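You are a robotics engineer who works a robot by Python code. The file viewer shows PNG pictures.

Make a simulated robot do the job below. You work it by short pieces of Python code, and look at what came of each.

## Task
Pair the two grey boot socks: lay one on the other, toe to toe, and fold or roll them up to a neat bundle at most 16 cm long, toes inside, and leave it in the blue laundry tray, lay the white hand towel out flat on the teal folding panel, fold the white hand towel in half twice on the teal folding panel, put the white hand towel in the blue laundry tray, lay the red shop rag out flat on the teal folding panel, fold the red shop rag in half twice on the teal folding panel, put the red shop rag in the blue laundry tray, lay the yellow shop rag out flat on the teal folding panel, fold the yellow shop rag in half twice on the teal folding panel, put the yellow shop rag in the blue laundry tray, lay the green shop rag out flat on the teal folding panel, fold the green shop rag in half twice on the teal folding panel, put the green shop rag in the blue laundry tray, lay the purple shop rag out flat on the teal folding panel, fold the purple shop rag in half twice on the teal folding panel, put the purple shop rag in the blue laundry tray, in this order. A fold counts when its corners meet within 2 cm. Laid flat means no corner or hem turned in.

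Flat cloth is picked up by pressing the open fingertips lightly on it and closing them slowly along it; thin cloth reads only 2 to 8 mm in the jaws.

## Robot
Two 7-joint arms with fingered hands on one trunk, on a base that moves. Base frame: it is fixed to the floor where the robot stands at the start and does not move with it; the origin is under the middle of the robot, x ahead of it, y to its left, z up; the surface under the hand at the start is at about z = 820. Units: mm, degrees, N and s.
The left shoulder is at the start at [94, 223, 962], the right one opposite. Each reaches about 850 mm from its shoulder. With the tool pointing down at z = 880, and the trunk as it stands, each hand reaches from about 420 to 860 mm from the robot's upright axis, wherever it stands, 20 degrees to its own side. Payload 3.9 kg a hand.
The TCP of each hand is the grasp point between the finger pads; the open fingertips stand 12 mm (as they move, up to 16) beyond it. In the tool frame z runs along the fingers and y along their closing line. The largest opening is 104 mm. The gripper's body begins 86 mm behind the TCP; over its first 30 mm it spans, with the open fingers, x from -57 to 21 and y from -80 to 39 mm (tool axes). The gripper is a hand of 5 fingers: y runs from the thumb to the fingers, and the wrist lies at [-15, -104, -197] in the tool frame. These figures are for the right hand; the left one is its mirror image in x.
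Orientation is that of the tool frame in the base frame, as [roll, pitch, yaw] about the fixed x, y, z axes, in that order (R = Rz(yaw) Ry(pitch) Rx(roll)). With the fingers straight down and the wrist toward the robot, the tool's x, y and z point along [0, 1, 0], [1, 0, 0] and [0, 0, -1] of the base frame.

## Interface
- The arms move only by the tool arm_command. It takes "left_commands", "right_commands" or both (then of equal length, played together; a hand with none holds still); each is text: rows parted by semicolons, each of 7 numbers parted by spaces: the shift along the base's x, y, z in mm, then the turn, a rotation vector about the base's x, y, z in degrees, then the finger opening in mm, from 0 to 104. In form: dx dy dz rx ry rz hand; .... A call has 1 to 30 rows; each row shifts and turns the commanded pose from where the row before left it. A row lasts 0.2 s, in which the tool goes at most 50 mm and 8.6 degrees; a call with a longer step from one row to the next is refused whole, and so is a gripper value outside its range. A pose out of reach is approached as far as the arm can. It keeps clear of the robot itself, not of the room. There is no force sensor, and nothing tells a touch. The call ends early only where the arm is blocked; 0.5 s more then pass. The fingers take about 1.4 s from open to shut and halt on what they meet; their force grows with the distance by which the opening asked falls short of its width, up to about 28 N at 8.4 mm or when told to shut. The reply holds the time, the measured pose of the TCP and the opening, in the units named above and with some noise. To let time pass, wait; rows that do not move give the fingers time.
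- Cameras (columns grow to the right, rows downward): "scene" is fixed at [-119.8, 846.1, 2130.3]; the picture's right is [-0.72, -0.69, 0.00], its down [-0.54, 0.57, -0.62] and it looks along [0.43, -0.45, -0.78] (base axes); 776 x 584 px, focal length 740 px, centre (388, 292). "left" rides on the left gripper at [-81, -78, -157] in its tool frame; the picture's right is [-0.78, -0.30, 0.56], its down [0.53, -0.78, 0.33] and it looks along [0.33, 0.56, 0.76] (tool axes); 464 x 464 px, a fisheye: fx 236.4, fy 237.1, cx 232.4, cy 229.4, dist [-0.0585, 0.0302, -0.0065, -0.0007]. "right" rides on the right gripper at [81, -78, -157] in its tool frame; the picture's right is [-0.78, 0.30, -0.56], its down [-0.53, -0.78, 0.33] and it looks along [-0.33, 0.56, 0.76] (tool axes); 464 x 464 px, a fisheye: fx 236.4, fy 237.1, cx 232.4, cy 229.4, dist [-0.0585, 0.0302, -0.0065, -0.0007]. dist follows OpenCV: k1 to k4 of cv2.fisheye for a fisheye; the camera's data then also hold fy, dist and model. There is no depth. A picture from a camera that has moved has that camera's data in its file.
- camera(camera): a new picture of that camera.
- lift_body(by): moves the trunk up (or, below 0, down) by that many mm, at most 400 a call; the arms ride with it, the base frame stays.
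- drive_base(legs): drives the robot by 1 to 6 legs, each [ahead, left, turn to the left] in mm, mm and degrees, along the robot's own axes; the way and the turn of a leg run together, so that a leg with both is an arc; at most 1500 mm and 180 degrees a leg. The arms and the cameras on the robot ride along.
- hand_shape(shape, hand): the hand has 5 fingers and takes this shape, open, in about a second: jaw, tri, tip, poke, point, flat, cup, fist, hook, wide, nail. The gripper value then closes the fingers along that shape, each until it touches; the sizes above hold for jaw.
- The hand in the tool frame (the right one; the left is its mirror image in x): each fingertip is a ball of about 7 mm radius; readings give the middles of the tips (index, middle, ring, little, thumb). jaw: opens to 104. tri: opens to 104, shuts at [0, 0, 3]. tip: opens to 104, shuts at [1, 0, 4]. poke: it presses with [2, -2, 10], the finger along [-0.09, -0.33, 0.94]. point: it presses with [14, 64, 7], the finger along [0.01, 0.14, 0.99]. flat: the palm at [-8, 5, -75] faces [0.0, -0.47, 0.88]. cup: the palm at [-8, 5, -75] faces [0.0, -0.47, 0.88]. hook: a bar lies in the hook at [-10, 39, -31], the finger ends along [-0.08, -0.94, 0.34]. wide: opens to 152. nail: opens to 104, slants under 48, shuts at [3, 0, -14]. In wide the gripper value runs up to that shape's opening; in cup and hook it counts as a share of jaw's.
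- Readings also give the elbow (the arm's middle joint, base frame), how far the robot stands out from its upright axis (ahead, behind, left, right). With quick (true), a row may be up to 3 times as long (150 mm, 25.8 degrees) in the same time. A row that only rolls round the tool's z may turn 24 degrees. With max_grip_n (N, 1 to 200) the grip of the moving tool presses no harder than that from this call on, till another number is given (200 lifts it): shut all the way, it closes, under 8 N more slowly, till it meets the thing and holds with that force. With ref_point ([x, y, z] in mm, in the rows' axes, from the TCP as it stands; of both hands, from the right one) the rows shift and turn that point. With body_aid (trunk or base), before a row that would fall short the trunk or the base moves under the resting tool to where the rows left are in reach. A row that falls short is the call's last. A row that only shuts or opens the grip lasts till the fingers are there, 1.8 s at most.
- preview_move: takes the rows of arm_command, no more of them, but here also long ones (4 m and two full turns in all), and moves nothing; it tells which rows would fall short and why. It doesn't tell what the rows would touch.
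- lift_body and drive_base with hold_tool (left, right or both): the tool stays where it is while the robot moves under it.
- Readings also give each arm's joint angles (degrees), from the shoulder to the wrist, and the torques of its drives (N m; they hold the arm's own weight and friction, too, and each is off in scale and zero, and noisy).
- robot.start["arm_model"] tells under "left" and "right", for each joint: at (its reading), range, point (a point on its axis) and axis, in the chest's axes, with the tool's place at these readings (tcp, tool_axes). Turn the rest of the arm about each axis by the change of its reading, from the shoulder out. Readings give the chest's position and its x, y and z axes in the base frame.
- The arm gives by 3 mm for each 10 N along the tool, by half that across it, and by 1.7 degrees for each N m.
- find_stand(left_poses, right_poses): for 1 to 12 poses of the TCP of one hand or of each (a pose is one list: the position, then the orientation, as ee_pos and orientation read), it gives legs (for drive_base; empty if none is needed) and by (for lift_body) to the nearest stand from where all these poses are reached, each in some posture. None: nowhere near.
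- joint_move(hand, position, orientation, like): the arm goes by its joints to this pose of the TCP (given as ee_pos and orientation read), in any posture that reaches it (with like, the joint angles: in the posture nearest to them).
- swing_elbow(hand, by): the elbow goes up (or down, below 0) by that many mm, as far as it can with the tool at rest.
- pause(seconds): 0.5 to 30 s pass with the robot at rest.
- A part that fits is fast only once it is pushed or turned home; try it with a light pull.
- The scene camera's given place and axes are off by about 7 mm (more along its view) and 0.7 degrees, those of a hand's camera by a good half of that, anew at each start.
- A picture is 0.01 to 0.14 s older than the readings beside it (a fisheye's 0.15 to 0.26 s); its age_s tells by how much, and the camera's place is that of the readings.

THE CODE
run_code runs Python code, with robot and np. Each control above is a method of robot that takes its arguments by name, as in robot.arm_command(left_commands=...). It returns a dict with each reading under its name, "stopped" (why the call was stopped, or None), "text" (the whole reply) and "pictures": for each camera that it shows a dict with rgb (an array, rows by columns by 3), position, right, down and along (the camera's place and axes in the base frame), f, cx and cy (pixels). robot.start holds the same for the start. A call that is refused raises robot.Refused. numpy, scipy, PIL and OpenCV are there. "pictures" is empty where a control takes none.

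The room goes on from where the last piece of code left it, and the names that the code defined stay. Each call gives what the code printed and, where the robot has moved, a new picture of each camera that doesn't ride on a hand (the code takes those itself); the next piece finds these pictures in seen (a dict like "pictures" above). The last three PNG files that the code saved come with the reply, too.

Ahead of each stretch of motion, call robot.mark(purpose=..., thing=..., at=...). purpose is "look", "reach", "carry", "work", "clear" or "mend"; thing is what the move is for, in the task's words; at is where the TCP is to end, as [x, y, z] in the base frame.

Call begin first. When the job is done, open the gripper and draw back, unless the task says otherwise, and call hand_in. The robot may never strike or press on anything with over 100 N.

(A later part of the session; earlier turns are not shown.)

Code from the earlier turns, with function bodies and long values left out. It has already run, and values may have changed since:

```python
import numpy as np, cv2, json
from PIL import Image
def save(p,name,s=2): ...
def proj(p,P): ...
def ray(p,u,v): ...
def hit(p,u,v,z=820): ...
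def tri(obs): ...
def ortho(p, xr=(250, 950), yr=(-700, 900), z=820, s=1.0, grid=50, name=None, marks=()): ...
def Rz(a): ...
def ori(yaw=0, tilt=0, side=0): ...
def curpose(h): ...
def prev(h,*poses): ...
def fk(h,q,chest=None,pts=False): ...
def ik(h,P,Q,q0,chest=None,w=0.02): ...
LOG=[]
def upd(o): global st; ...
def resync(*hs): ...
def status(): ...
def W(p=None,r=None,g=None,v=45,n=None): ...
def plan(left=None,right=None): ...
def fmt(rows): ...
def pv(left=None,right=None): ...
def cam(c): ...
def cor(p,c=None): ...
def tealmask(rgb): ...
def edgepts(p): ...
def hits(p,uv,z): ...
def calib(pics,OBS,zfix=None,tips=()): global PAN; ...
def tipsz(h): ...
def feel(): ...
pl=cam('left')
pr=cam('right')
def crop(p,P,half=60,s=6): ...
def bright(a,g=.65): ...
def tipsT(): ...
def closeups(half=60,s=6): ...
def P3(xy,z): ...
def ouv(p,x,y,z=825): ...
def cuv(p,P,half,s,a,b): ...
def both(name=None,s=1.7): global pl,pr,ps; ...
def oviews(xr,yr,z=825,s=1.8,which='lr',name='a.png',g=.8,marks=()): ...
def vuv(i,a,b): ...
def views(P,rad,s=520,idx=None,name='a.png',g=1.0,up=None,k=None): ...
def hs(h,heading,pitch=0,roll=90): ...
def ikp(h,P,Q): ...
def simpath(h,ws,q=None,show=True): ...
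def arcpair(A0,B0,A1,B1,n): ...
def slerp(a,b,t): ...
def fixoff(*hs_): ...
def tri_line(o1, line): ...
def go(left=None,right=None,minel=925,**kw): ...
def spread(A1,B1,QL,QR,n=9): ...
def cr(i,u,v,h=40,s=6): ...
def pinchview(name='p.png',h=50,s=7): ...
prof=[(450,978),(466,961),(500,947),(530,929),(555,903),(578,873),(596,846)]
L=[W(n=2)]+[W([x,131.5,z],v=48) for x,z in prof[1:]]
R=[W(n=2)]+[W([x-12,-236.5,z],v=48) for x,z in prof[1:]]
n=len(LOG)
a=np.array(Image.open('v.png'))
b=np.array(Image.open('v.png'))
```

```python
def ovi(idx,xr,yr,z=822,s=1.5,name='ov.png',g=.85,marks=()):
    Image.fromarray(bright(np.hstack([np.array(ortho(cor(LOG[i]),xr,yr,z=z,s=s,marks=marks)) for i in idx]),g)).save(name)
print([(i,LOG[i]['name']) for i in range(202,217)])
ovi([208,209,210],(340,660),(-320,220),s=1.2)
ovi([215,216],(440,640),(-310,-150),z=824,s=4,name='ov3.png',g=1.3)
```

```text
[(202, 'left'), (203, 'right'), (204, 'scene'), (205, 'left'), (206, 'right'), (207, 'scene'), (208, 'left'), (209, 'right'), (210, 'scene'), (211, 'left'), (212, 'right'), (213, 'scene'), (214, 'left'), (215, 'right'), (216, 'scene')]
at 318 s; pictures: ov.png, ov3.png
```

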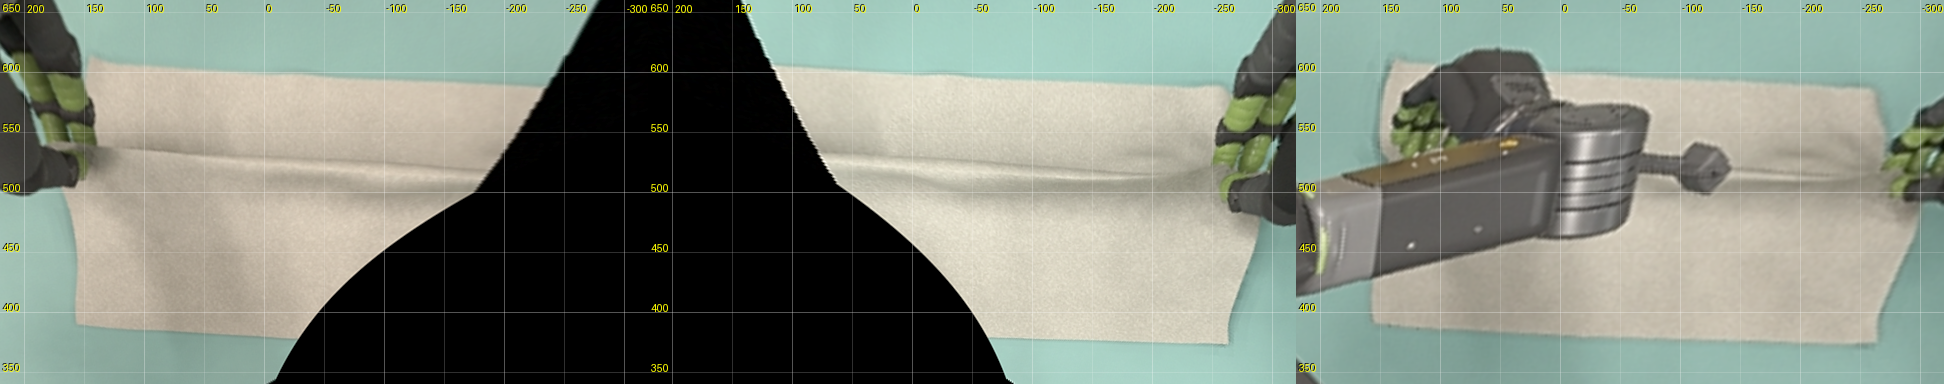

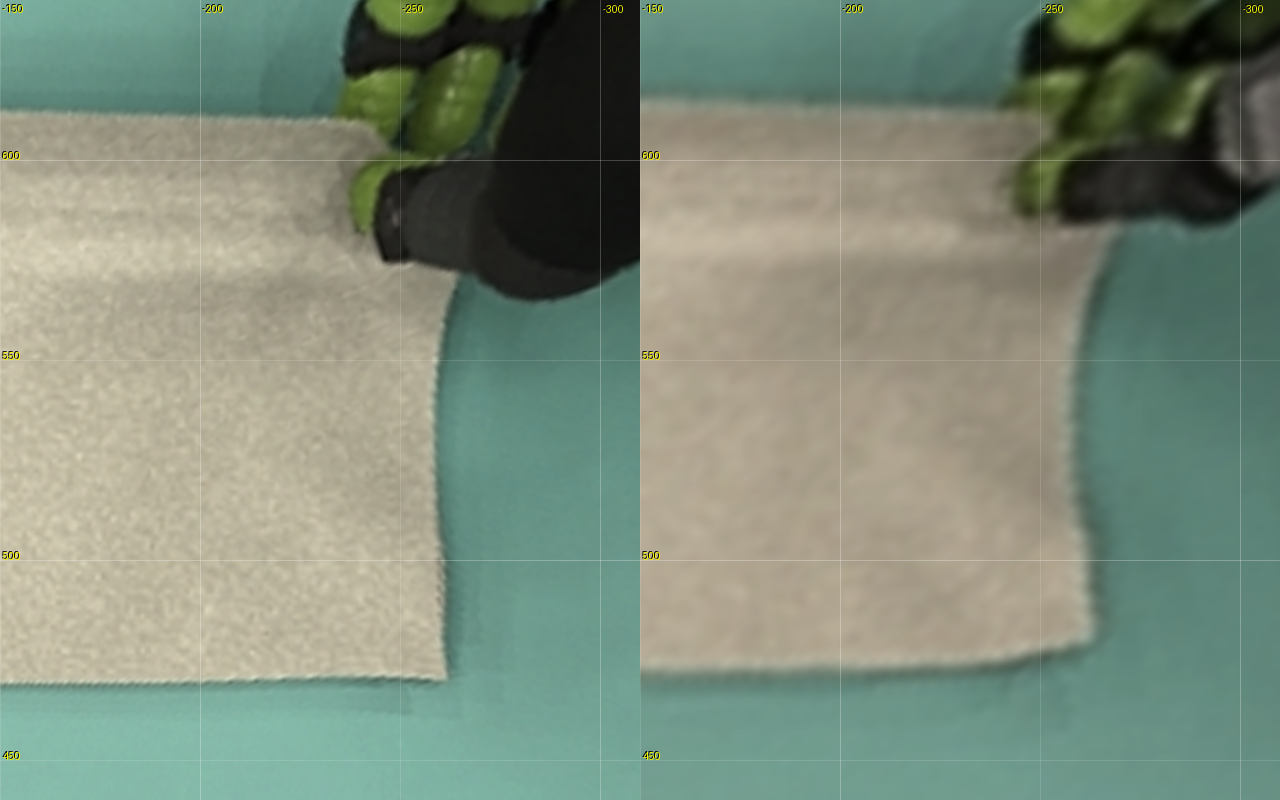

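```python
fixoff()
robot.mark(purpose='clear',thing='white hand towel',at=[520,225,905])
L=[W([604,134,840],v=12),W([616,134,841],g=34,n=3),W(n=1),W([622,146,872],g=38,v=20),W([575,195,905],ori(-25,15),g=48),W([520,225,905],ori(-50,30),g=54)]
R=[W([589,-236,840],v=12),W([599,-236,841],g=34,n=3),W(n=1),W([605,-248,872],g=38,v=20),W([560,-300,890],ori(22,18),g=48),W([505,-335,875],ori(48,36),g=54)]
print(pv(L,R));simpath('left',L);simpath('right',R)
go(L,R)
both('cur.png')
oviews((420,690),(-320,220),824,1.2,which='lrs',name='ov.png')
n=len(LOG)
views([500,-245,828],60,s=480,idx=[n-2,n-1],name='v.png',g=1.0);a=np.array(Image.open('v.png'))
views([500,150,828],60,s=480,idx=[n-3,n-1],name='v.png',g=1.0);b=np.array(Image.open('v.png'))
Image.fromarray(np.vstack([a,b])).save('v.png')
```

```text
every row is in reach
left maxerr 0 min elbow z 1053 min wrist z 1024 q [74, 74, -75, 108, 121, -24, -44] elbow [149.0, 530.0, 1053.0] wrist [410.0, 379.0, 1024.0]
right maxerr 0 min elbow z 1053 min wrist z 973 q [50, 82, -59, 97, 163, -32, -91] elbow [95.0, -547.0, 1053.0] wrist [382.0, -494.0, 973.0]
t=322.6 rows 15
left [517.  224.8 901.9] err [-3.  -0.2 -3.1] ang 0.6 gap 52.6 elbow [147.0, 533.0, 1056.0] q [79, 74, -81, 109, 124, -22, -46]
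right [ 502.5 -334.6  873.2] err [-2.5  0.4 -1.8] ang 0.4 gap 52.8 elbow [88.0, -546.0, 1054.0] q [52, 83, -61, 98, 165, -32, -92]
at 323 s; pictures: scene, cur.png, ov.png, v.png
```

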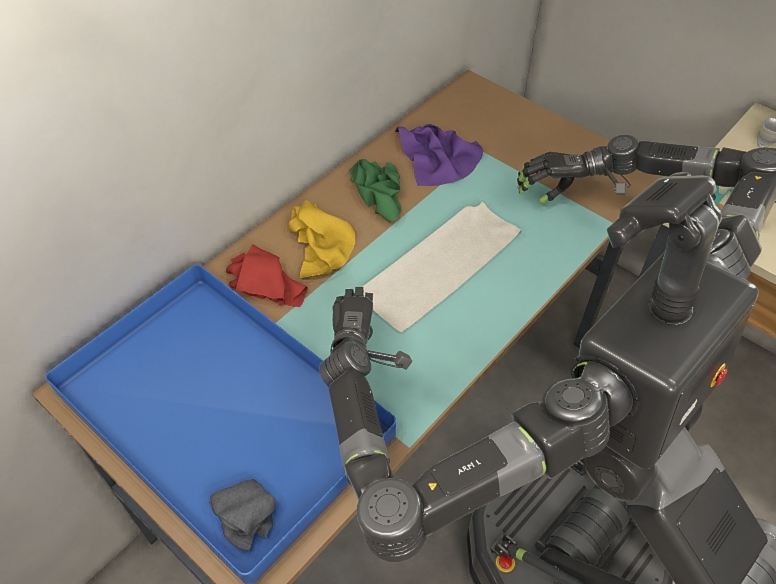

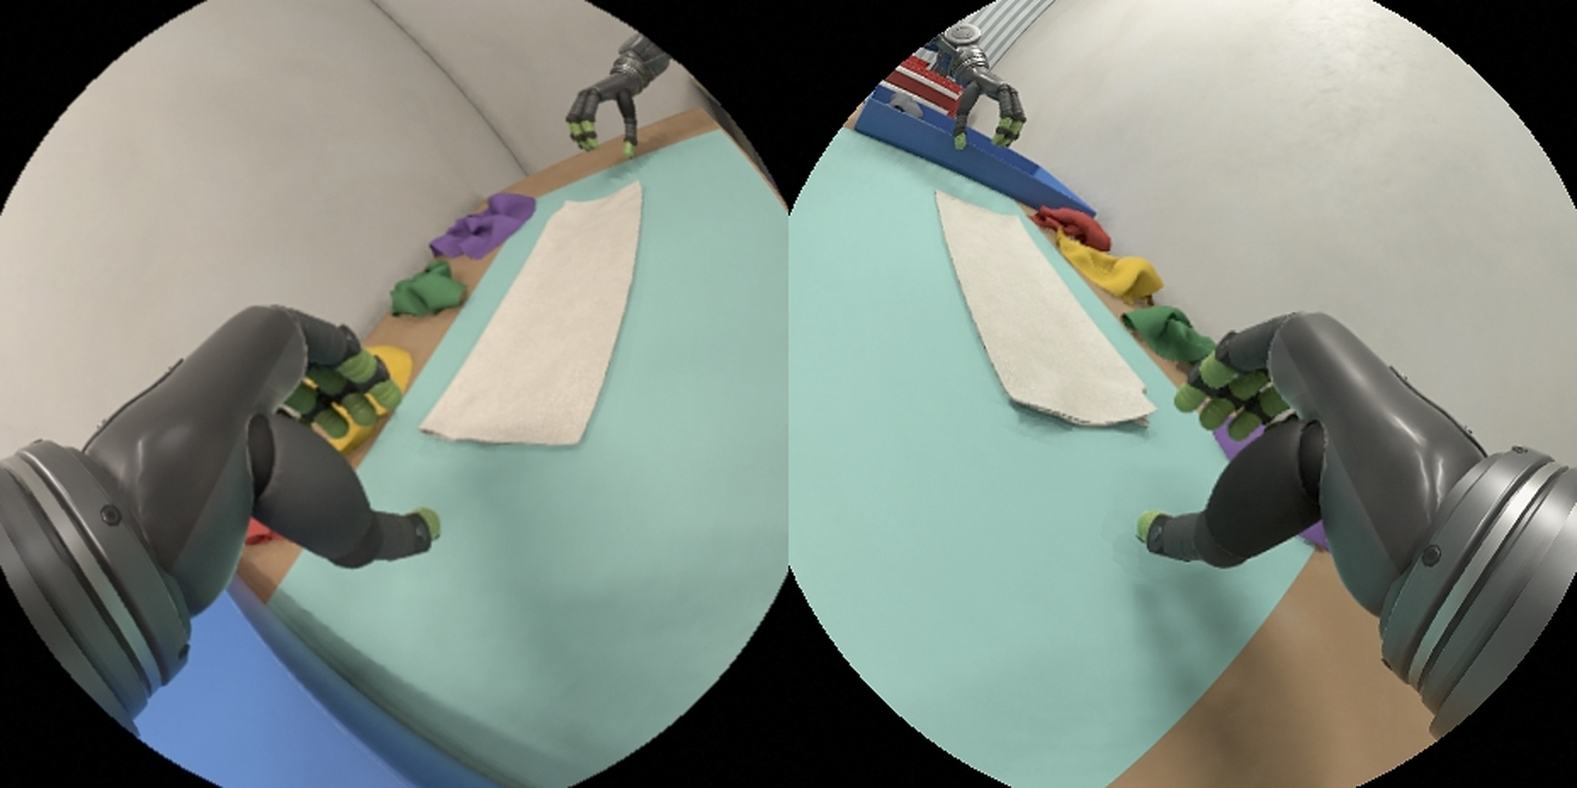

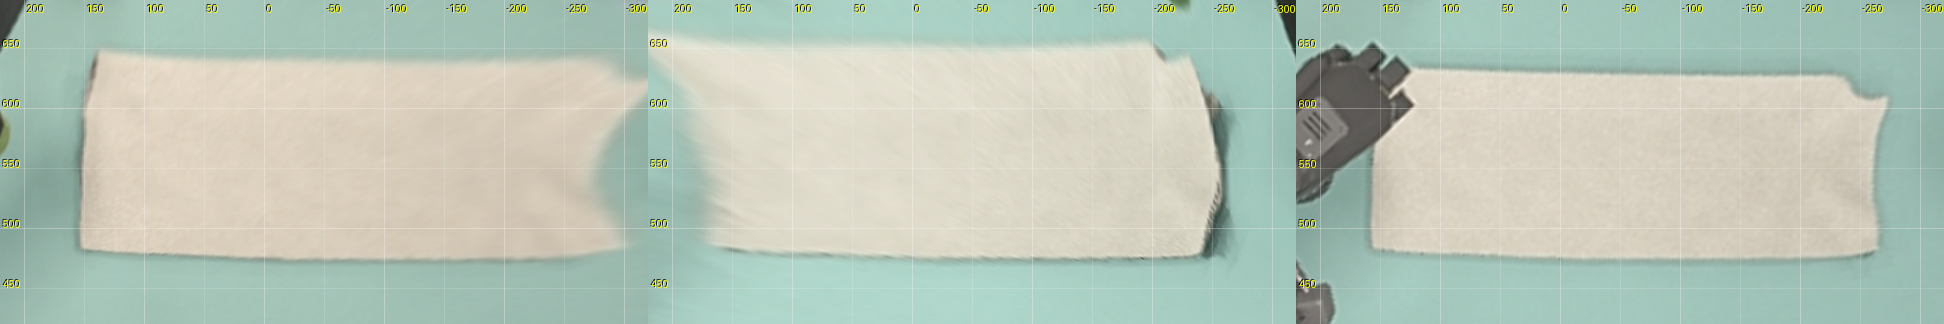

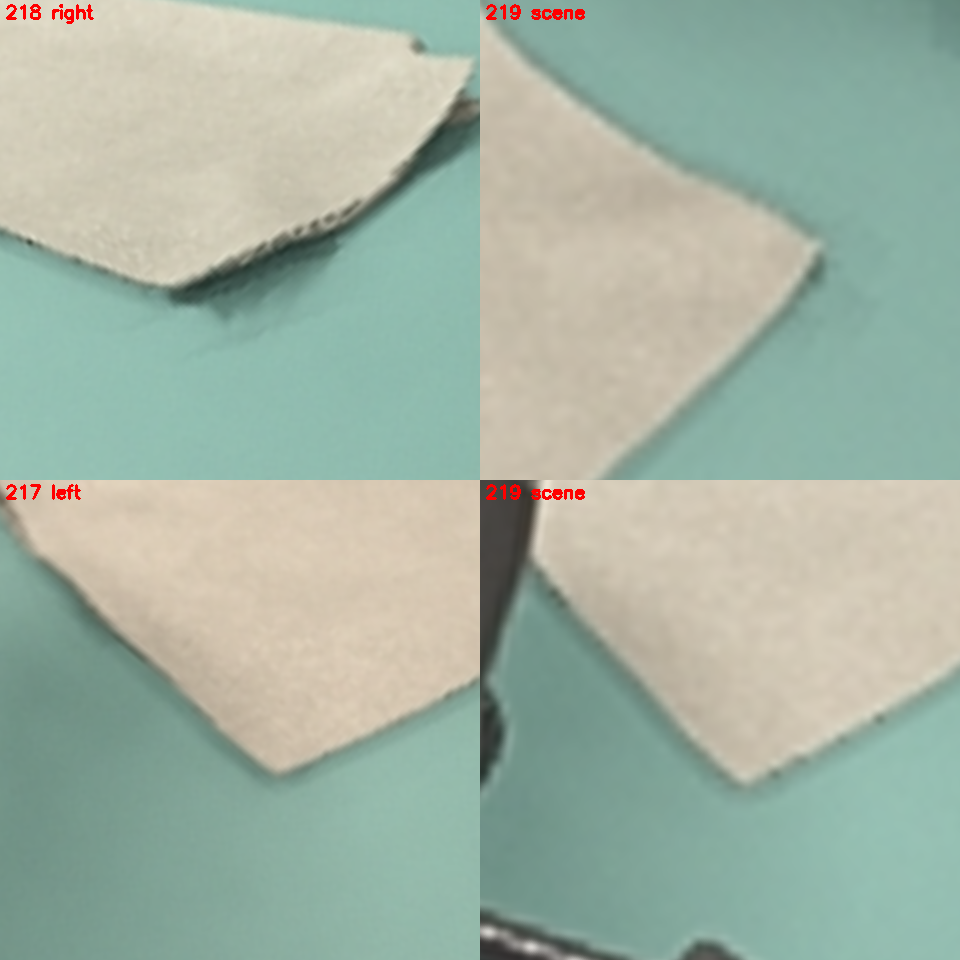

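```python
views([490,-252,830],30,s=700,idx=[218],name='v.png',g=.55,k=1);a=np.array(Image.open('v.png'))
views([495,155,826],35,s=700,idx=[217],name='v.png',g=.8,k=1);b=np.array(Image.open('v.png'))
Image.fromarray(np.hstack([a,b])).save('v.png')
views([600,-245,835],45,s=520,idx=[217,218,219],name='v2.png',g=.8)
```

```text
at 323 s; pictures: v.png, v2.png
```

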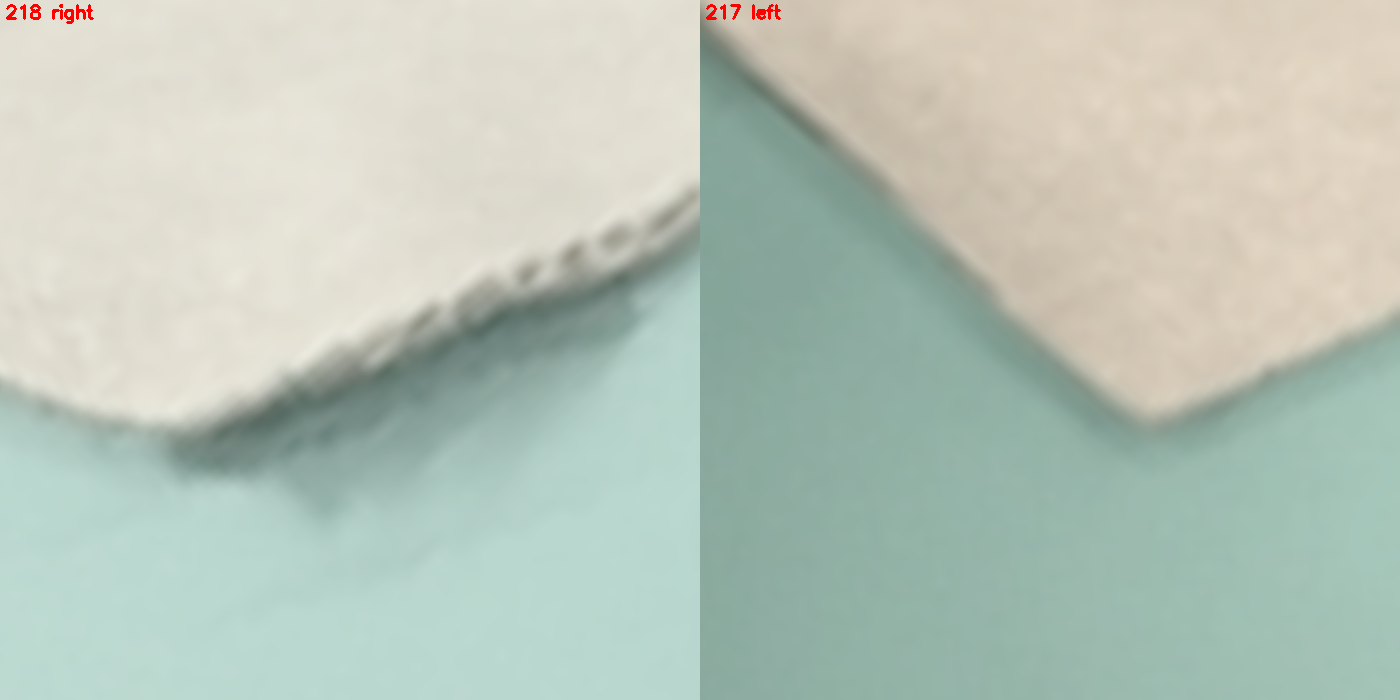

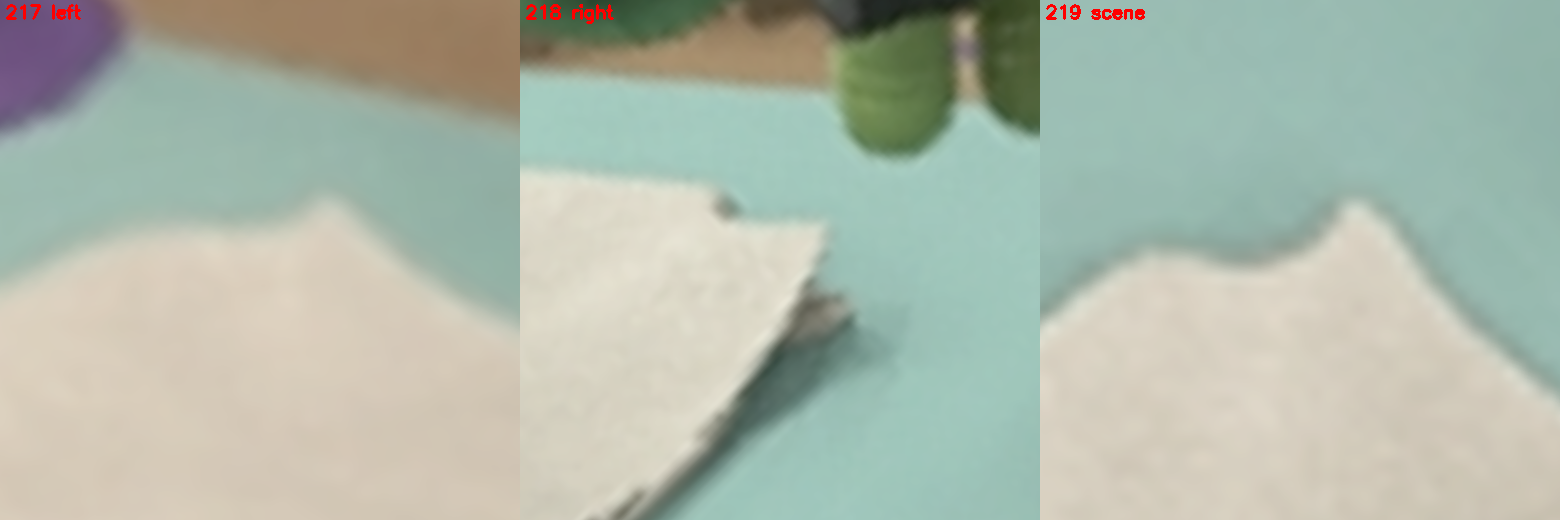

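```python
fixoff()
robot.mark(purpose='reach',thing='white hand towel',at=[546,-50,885])
Q=ori(-91,2)
L=[W([535,90,905],ori(-70,12),g=60),W([546,-50,885],Q,g=62)]
print(pv(L,None));simpath('left',L)
simpath('left',L+[W([546,-50,835]),W([546,-55,1040]),W([546,215,845])])
go(L,None)
both('cur.png')
oviews((440,670),(-300,200),825,1.3,which='lrs',name='ov.png')
```

```text
every row is in reach
left maxerr 0 min elbow z 1060 min wrist z 1036 q [95, 15, -89, 68, 115, -60, -46] elbow [363.0, 289.0, 1080.0] wrist [563.0, 61.0, 1078.0]
left maxerr 0 min elbow z 1048 min wrist z 1028 q [87, 45, -83, 72, 120, -73, -71] elbow [283.0, 442.0, 1049.0] wrist [563.0, 326.0, 1038.0]
t=324.8 rows 8
left [546.8 -49.8 886.2] err [0.8 0.2 1.2] ang 0.7 gap 60.6 elbow [363.0, 294.0, 1075.0] q [94, 16, -86, 69, 113, -62, -45]
right [ 502.5 -334.2  872.9] err [ 0.   0.4 -0.3] ang 0.4 gap 52.8 elbow [92.0, -546.0, 1054.0] q [51, 83, -61, 98, 165, -32, -92]
at 325 s; pictures: scene, cur.png, ov.png
```

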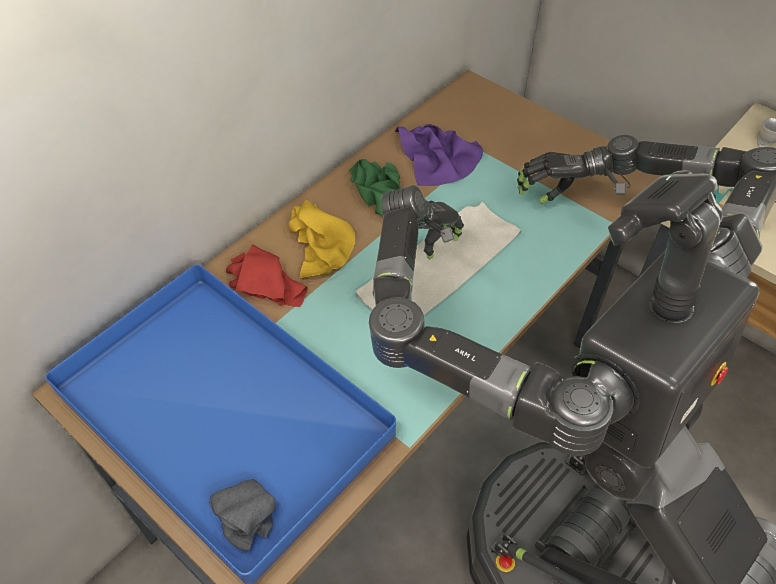

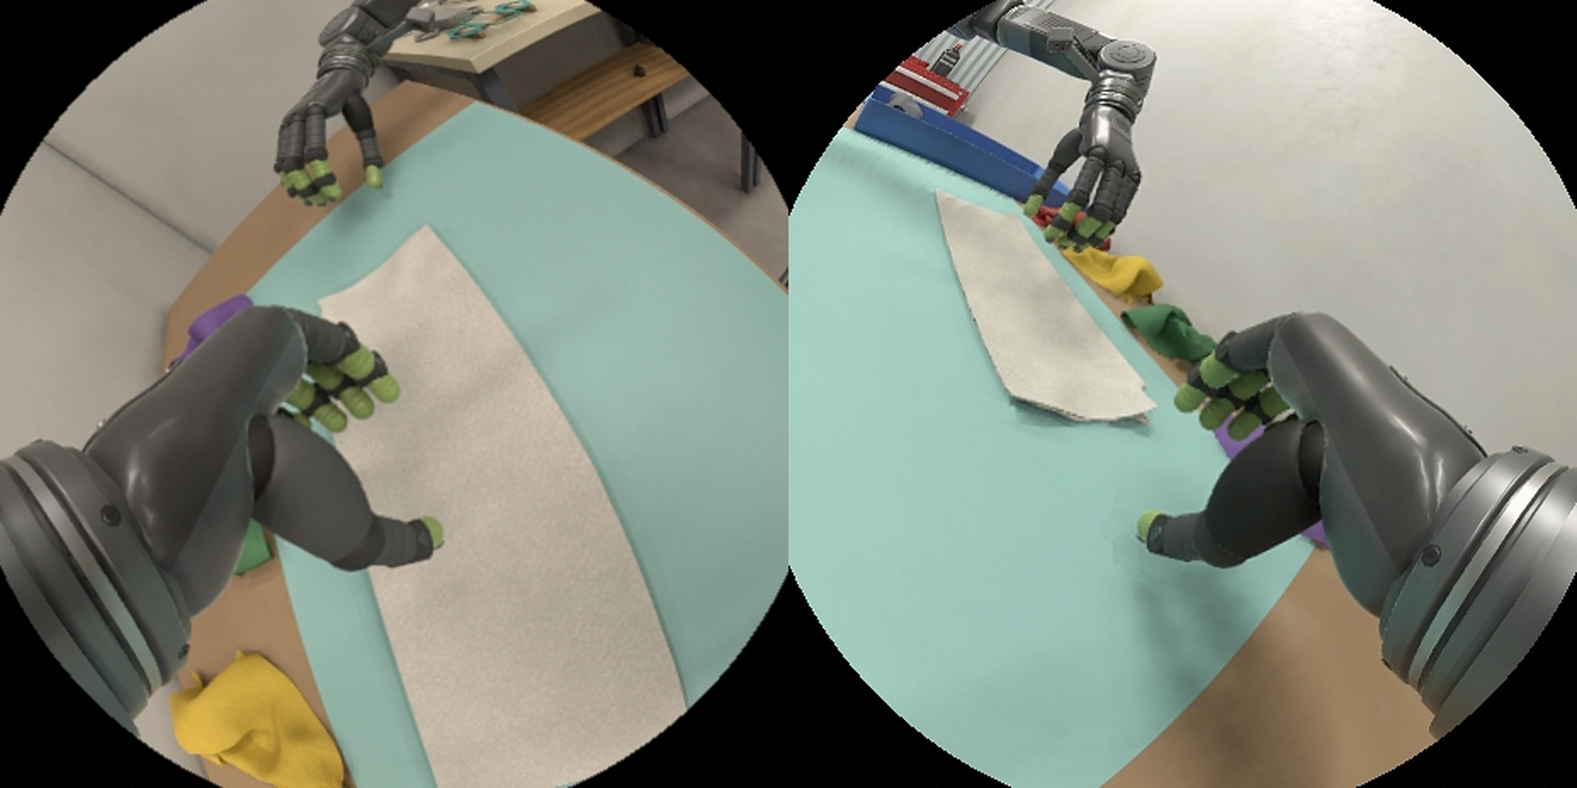

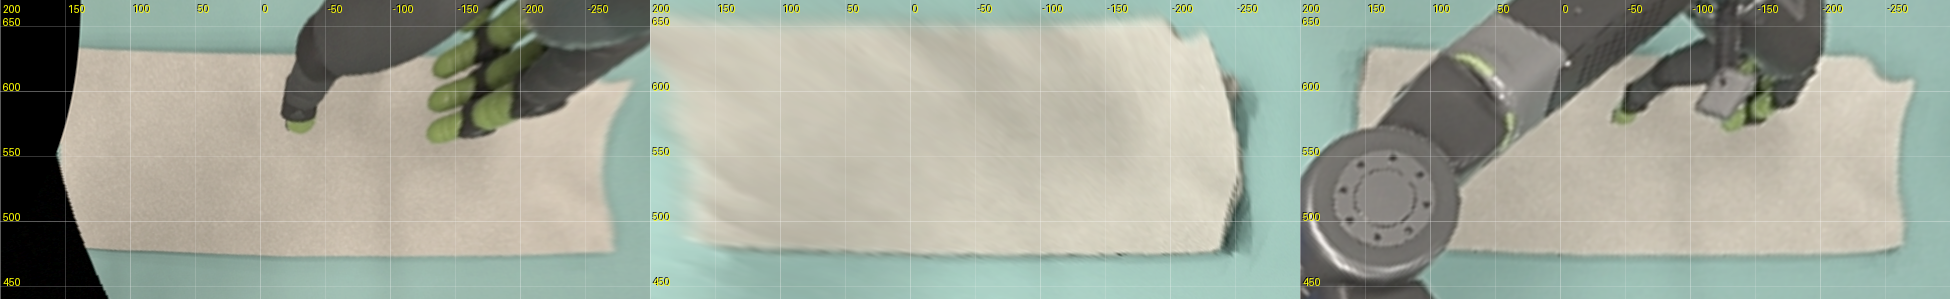

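```python
fixoff('left')
robot.mark(purpose='reach',thing='white hand towel',at=[544,-49.5,833])
go([W([544,-49.5,852],ori(-91.2,1.5)),W([544,-49.5,841],v=12)],None,quiet=True);feel();fixoff('left')
go([W([544,-49.5,832.8],v=8),W(n=1),W(g=0,n=8),W(n=2)],None,max_grip_n=12);feel()
both('cur.png');pinchview()
oviews((440,670),(-300,200),825,1.3,which='lrs',name='ov.png')
```

```text
left cmdz 841.0 z 842.2 tips [833.  832.9 836.3 848.4 831.3] gap 60.6 tq [17.77, -0.45, 6.95, 1.11, 0.34, 0.79, 0.06]
right cmdz 873.2 z 872.7 tips [882.8 882.5 885.9 897.5 842.8] gap 52.8 tq [6.99, 10.27, 7.83, 1.01, 0.74, -0.23, -0.1]
t=331.1 rows 13
left [544.5 -48.4 831.4] err [ 0.5  1.1 -1.4] ang 0.7 gap 9.1 elbow [362.0, 294.0, 1050.0] q [89, 16, -89, 68, 111, -57, -47]
right [ 502.3 -336.   873.9] err [-0.2 -1.4  0.7] ang 0.2 gap 52.8 elbow [92.0, -546.0, 1054.0] q [51, 83, -61, 98, 165, -32, -92]
left cmdz 832.8 z 831.4 tips [821.4 823.  824.4 836.3 824.5] gap 9.1 tq [17.54, -0.64, 5.66, 0.78, 0.19, 0.45, -0.02]
right cmdz 873.2 z 873.9 tips [884.  883.7 887.  898.6 844. ] gap 52.8 tq [7.33, 9.05, 8.63, 0.74, 0.7, -0.14, 0.0]
at 331 s; pictures: scene, cur.png, p.png, ov.png
```

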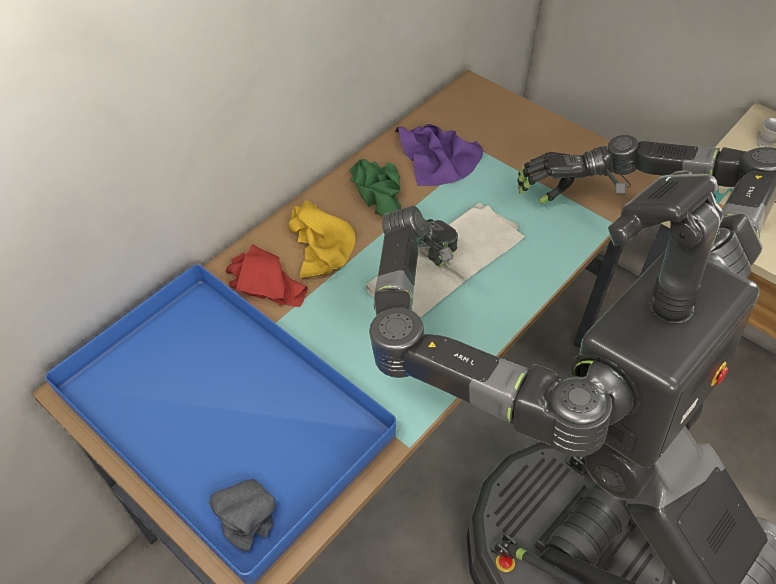

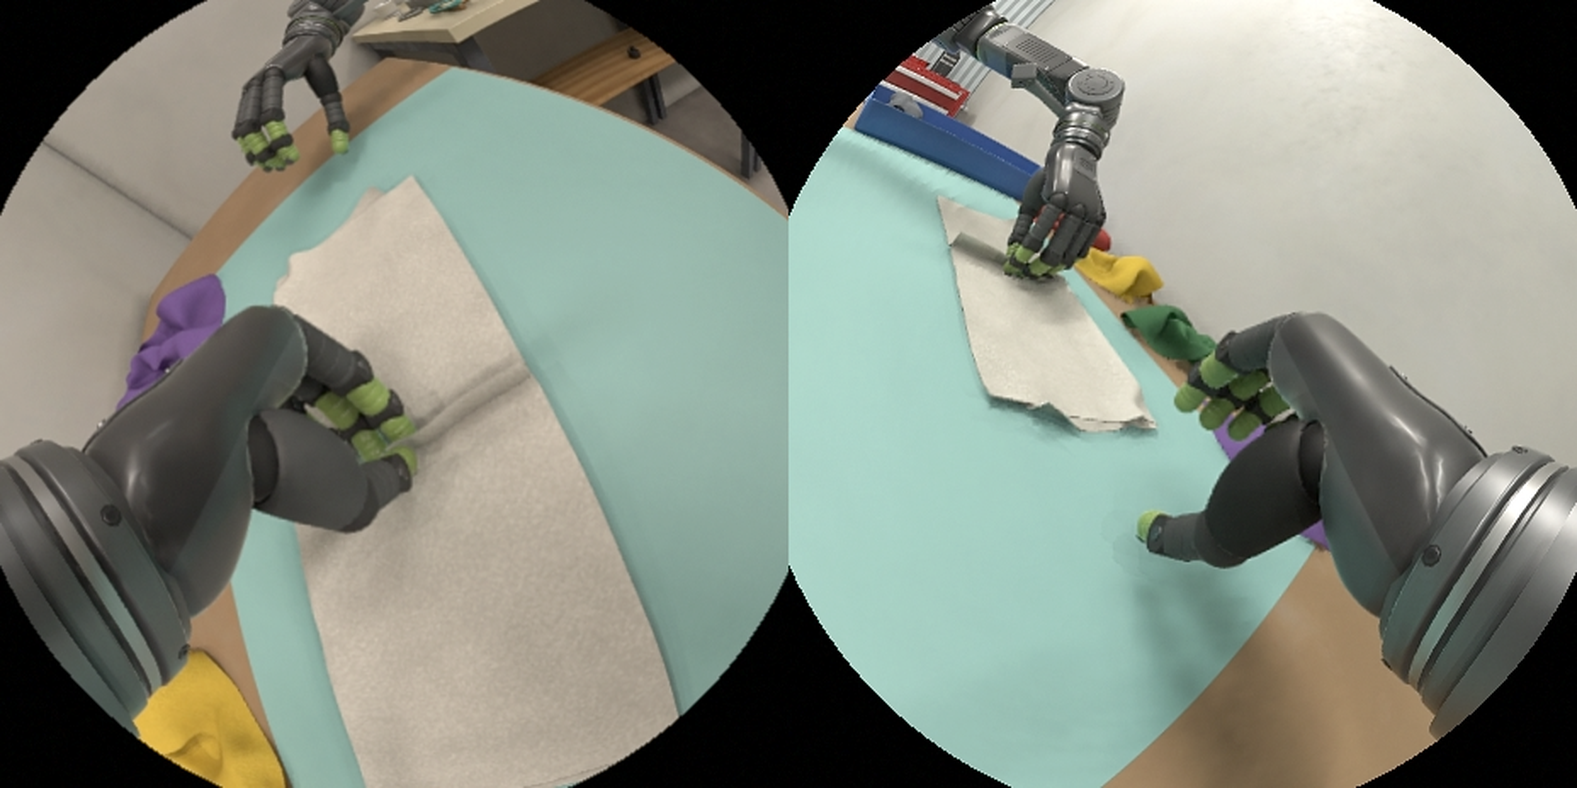

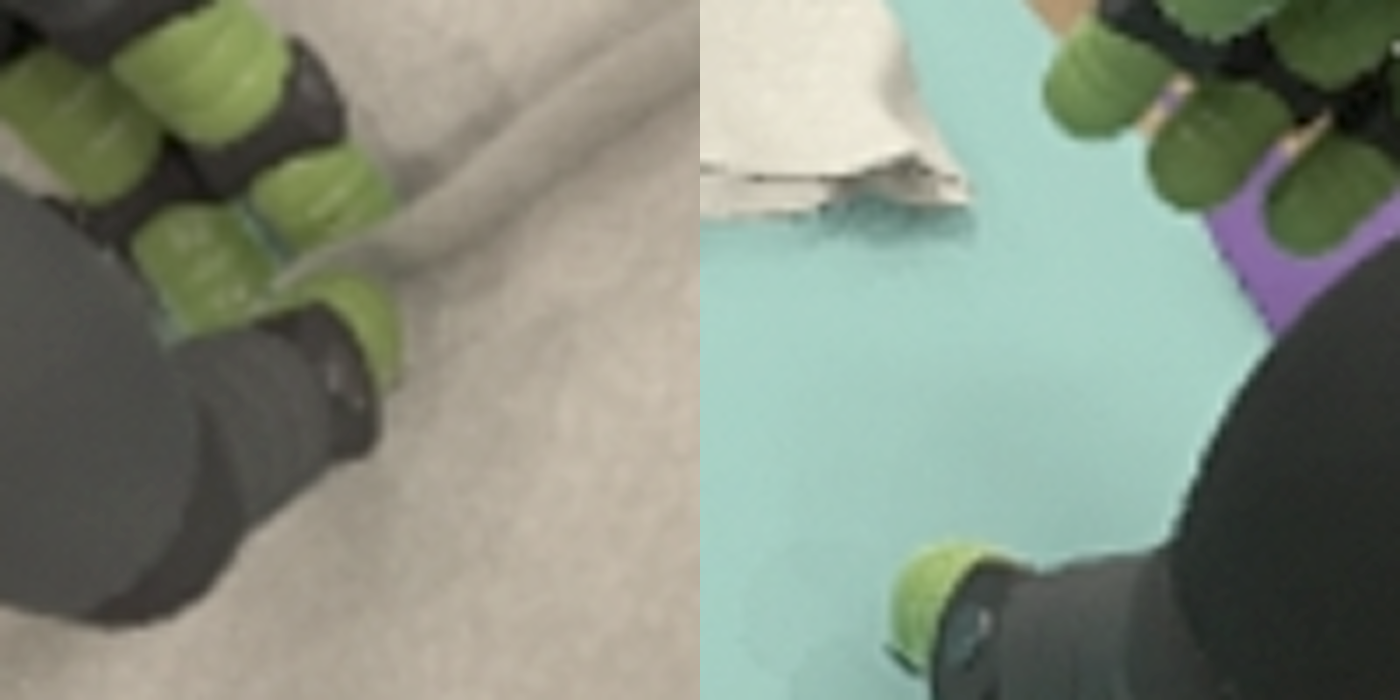

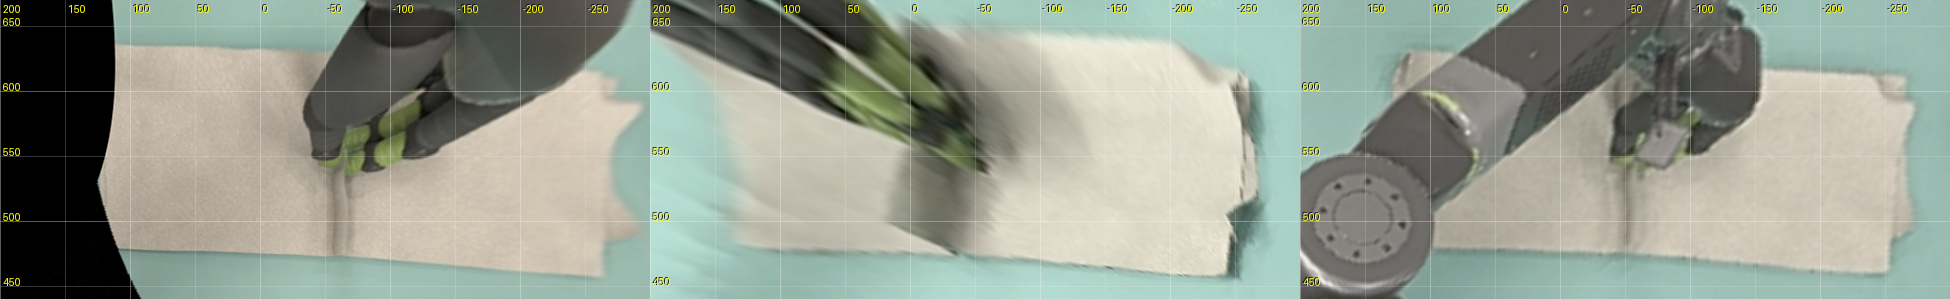

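```python
robot.mark(purpose='mend',thing='white hand towel',at=[544,-49.5,850])
go([W(g=64,n=7),W(n=2)],None,quiet=True);feel()
both();oviews((440,670),(-300,200),825,1.3,which='lrs',name='ov.png')
n=len(LOG)
views([510,-250,828],60,s=520,name='v.png',g=.9)
save(bright(np.hstack([pl['rgb'],pr['rgb']]),.85),'cur.png',1.7)
```

```text
left cmdz 832.8 z 834.3 tips [824.  824.4 828.  840.4 823.2] gap 65.9 tq [16.09, 0.09, 4.94, 0.97, 0.16, 0.53, 0.01]
right cmdz 873.2 z 873.9 tips [884.  883.7 887.  898.6 844. ] gap 52.8 tq [7.22, 9.68, 8.16, 0.78, 0.72, -0.17, -0.04]
at 335 s; pictures: scene, ov.png, v.png, cur.png
```

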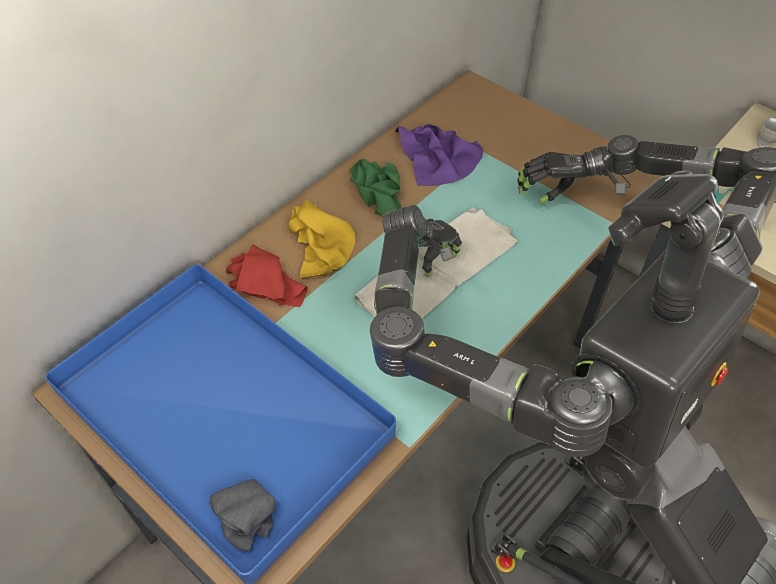

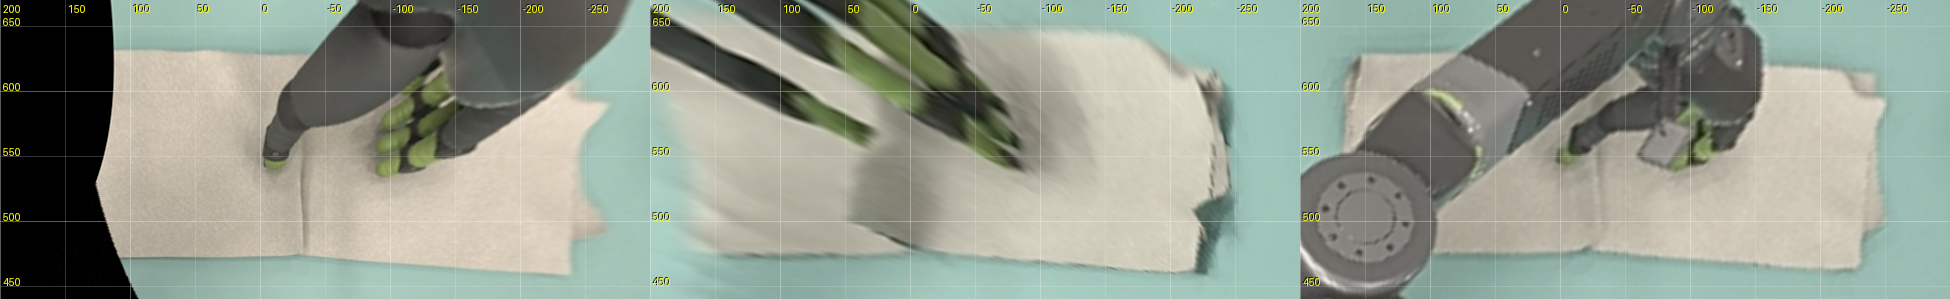

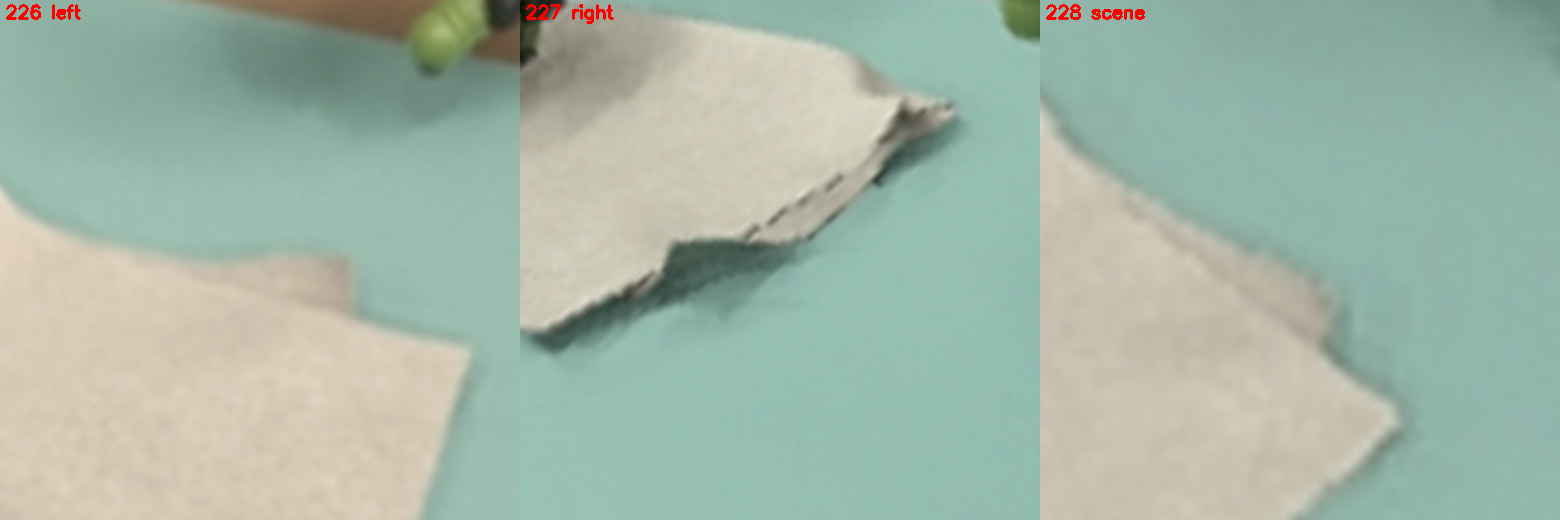

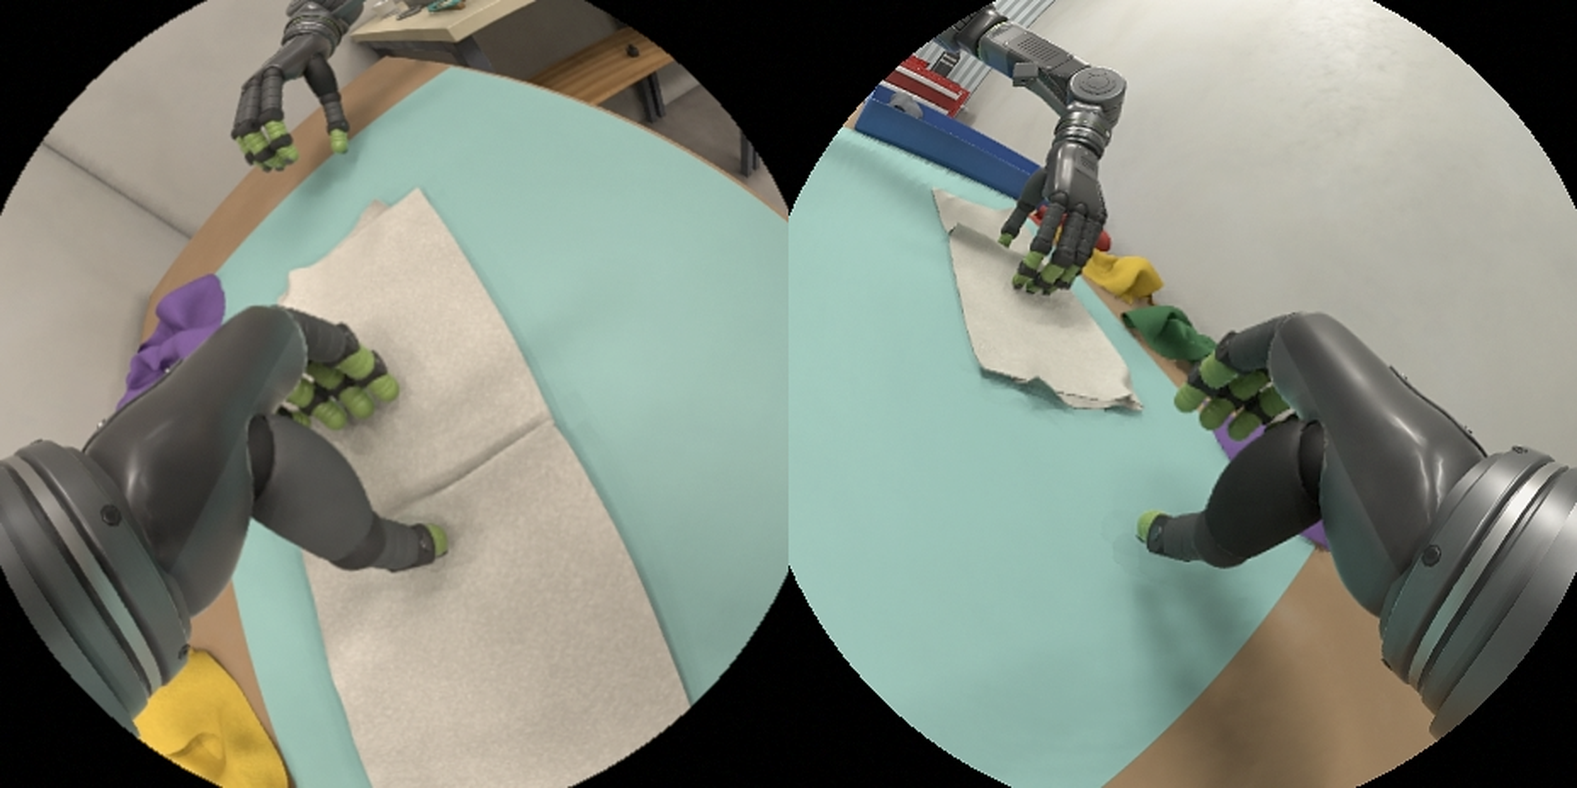

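```python
fixoff('left')
robot.mark(purpose='mend',thing='white hand towel',at=[497,-27,833])
go([W([542,-48,846],g=64),W([497,-27,846],ori(-91,-0.3),g=56),W([497,-27,839],v=8)],None,quiet=True);feel();fixoff('left')
go([W([497,-27,832.5],v=7),W(n=1),W(g=90,n=7),W(n=2)],None,quiet=True);feel()
both();oviews((440,670),(-300,200),825,1.3,which='lrs',name='ov.png')
views([510,-250,828],60,s=520,name='v.png',g=.9)
save(bright(np.hstack([pl['rgb'],pr['rgb']]),.85),'cur.png',1.7)
```

```text
left cmdz 839.0 z 836.5 tips [825.2 825.3 829.1 840.7 826.6] gap 56.0 tq [16.7, -0.76, 7.85, 1.05, 0.45, 0.63, -0.02]
right cmdz 873.2 z 873.7 tips [883.8 883.5 886.9 898.5 843.7] gap 52.8 tq [7.56, 10.29, 8.11, 0.83, 0.65, -0.05, -0.06]
left cmdz 832.5 z 835.1 tips [823.  823.  827.5 841.5 823.3] gap 87.3 tq [14.96, -0.38, 4.95, 0.09, 0.11, 0.42, -0.01]
right cmdz 873.2 z 873.8 tips [883.9 883.6 886.9 898.5 843.8] gap 52.8 tq [7.58, 9.7, 8.01, 0.08, 0.63, -0.12, 0.03]
at 340 s; pictures: scene, ov.png, v.png, cur.png
```

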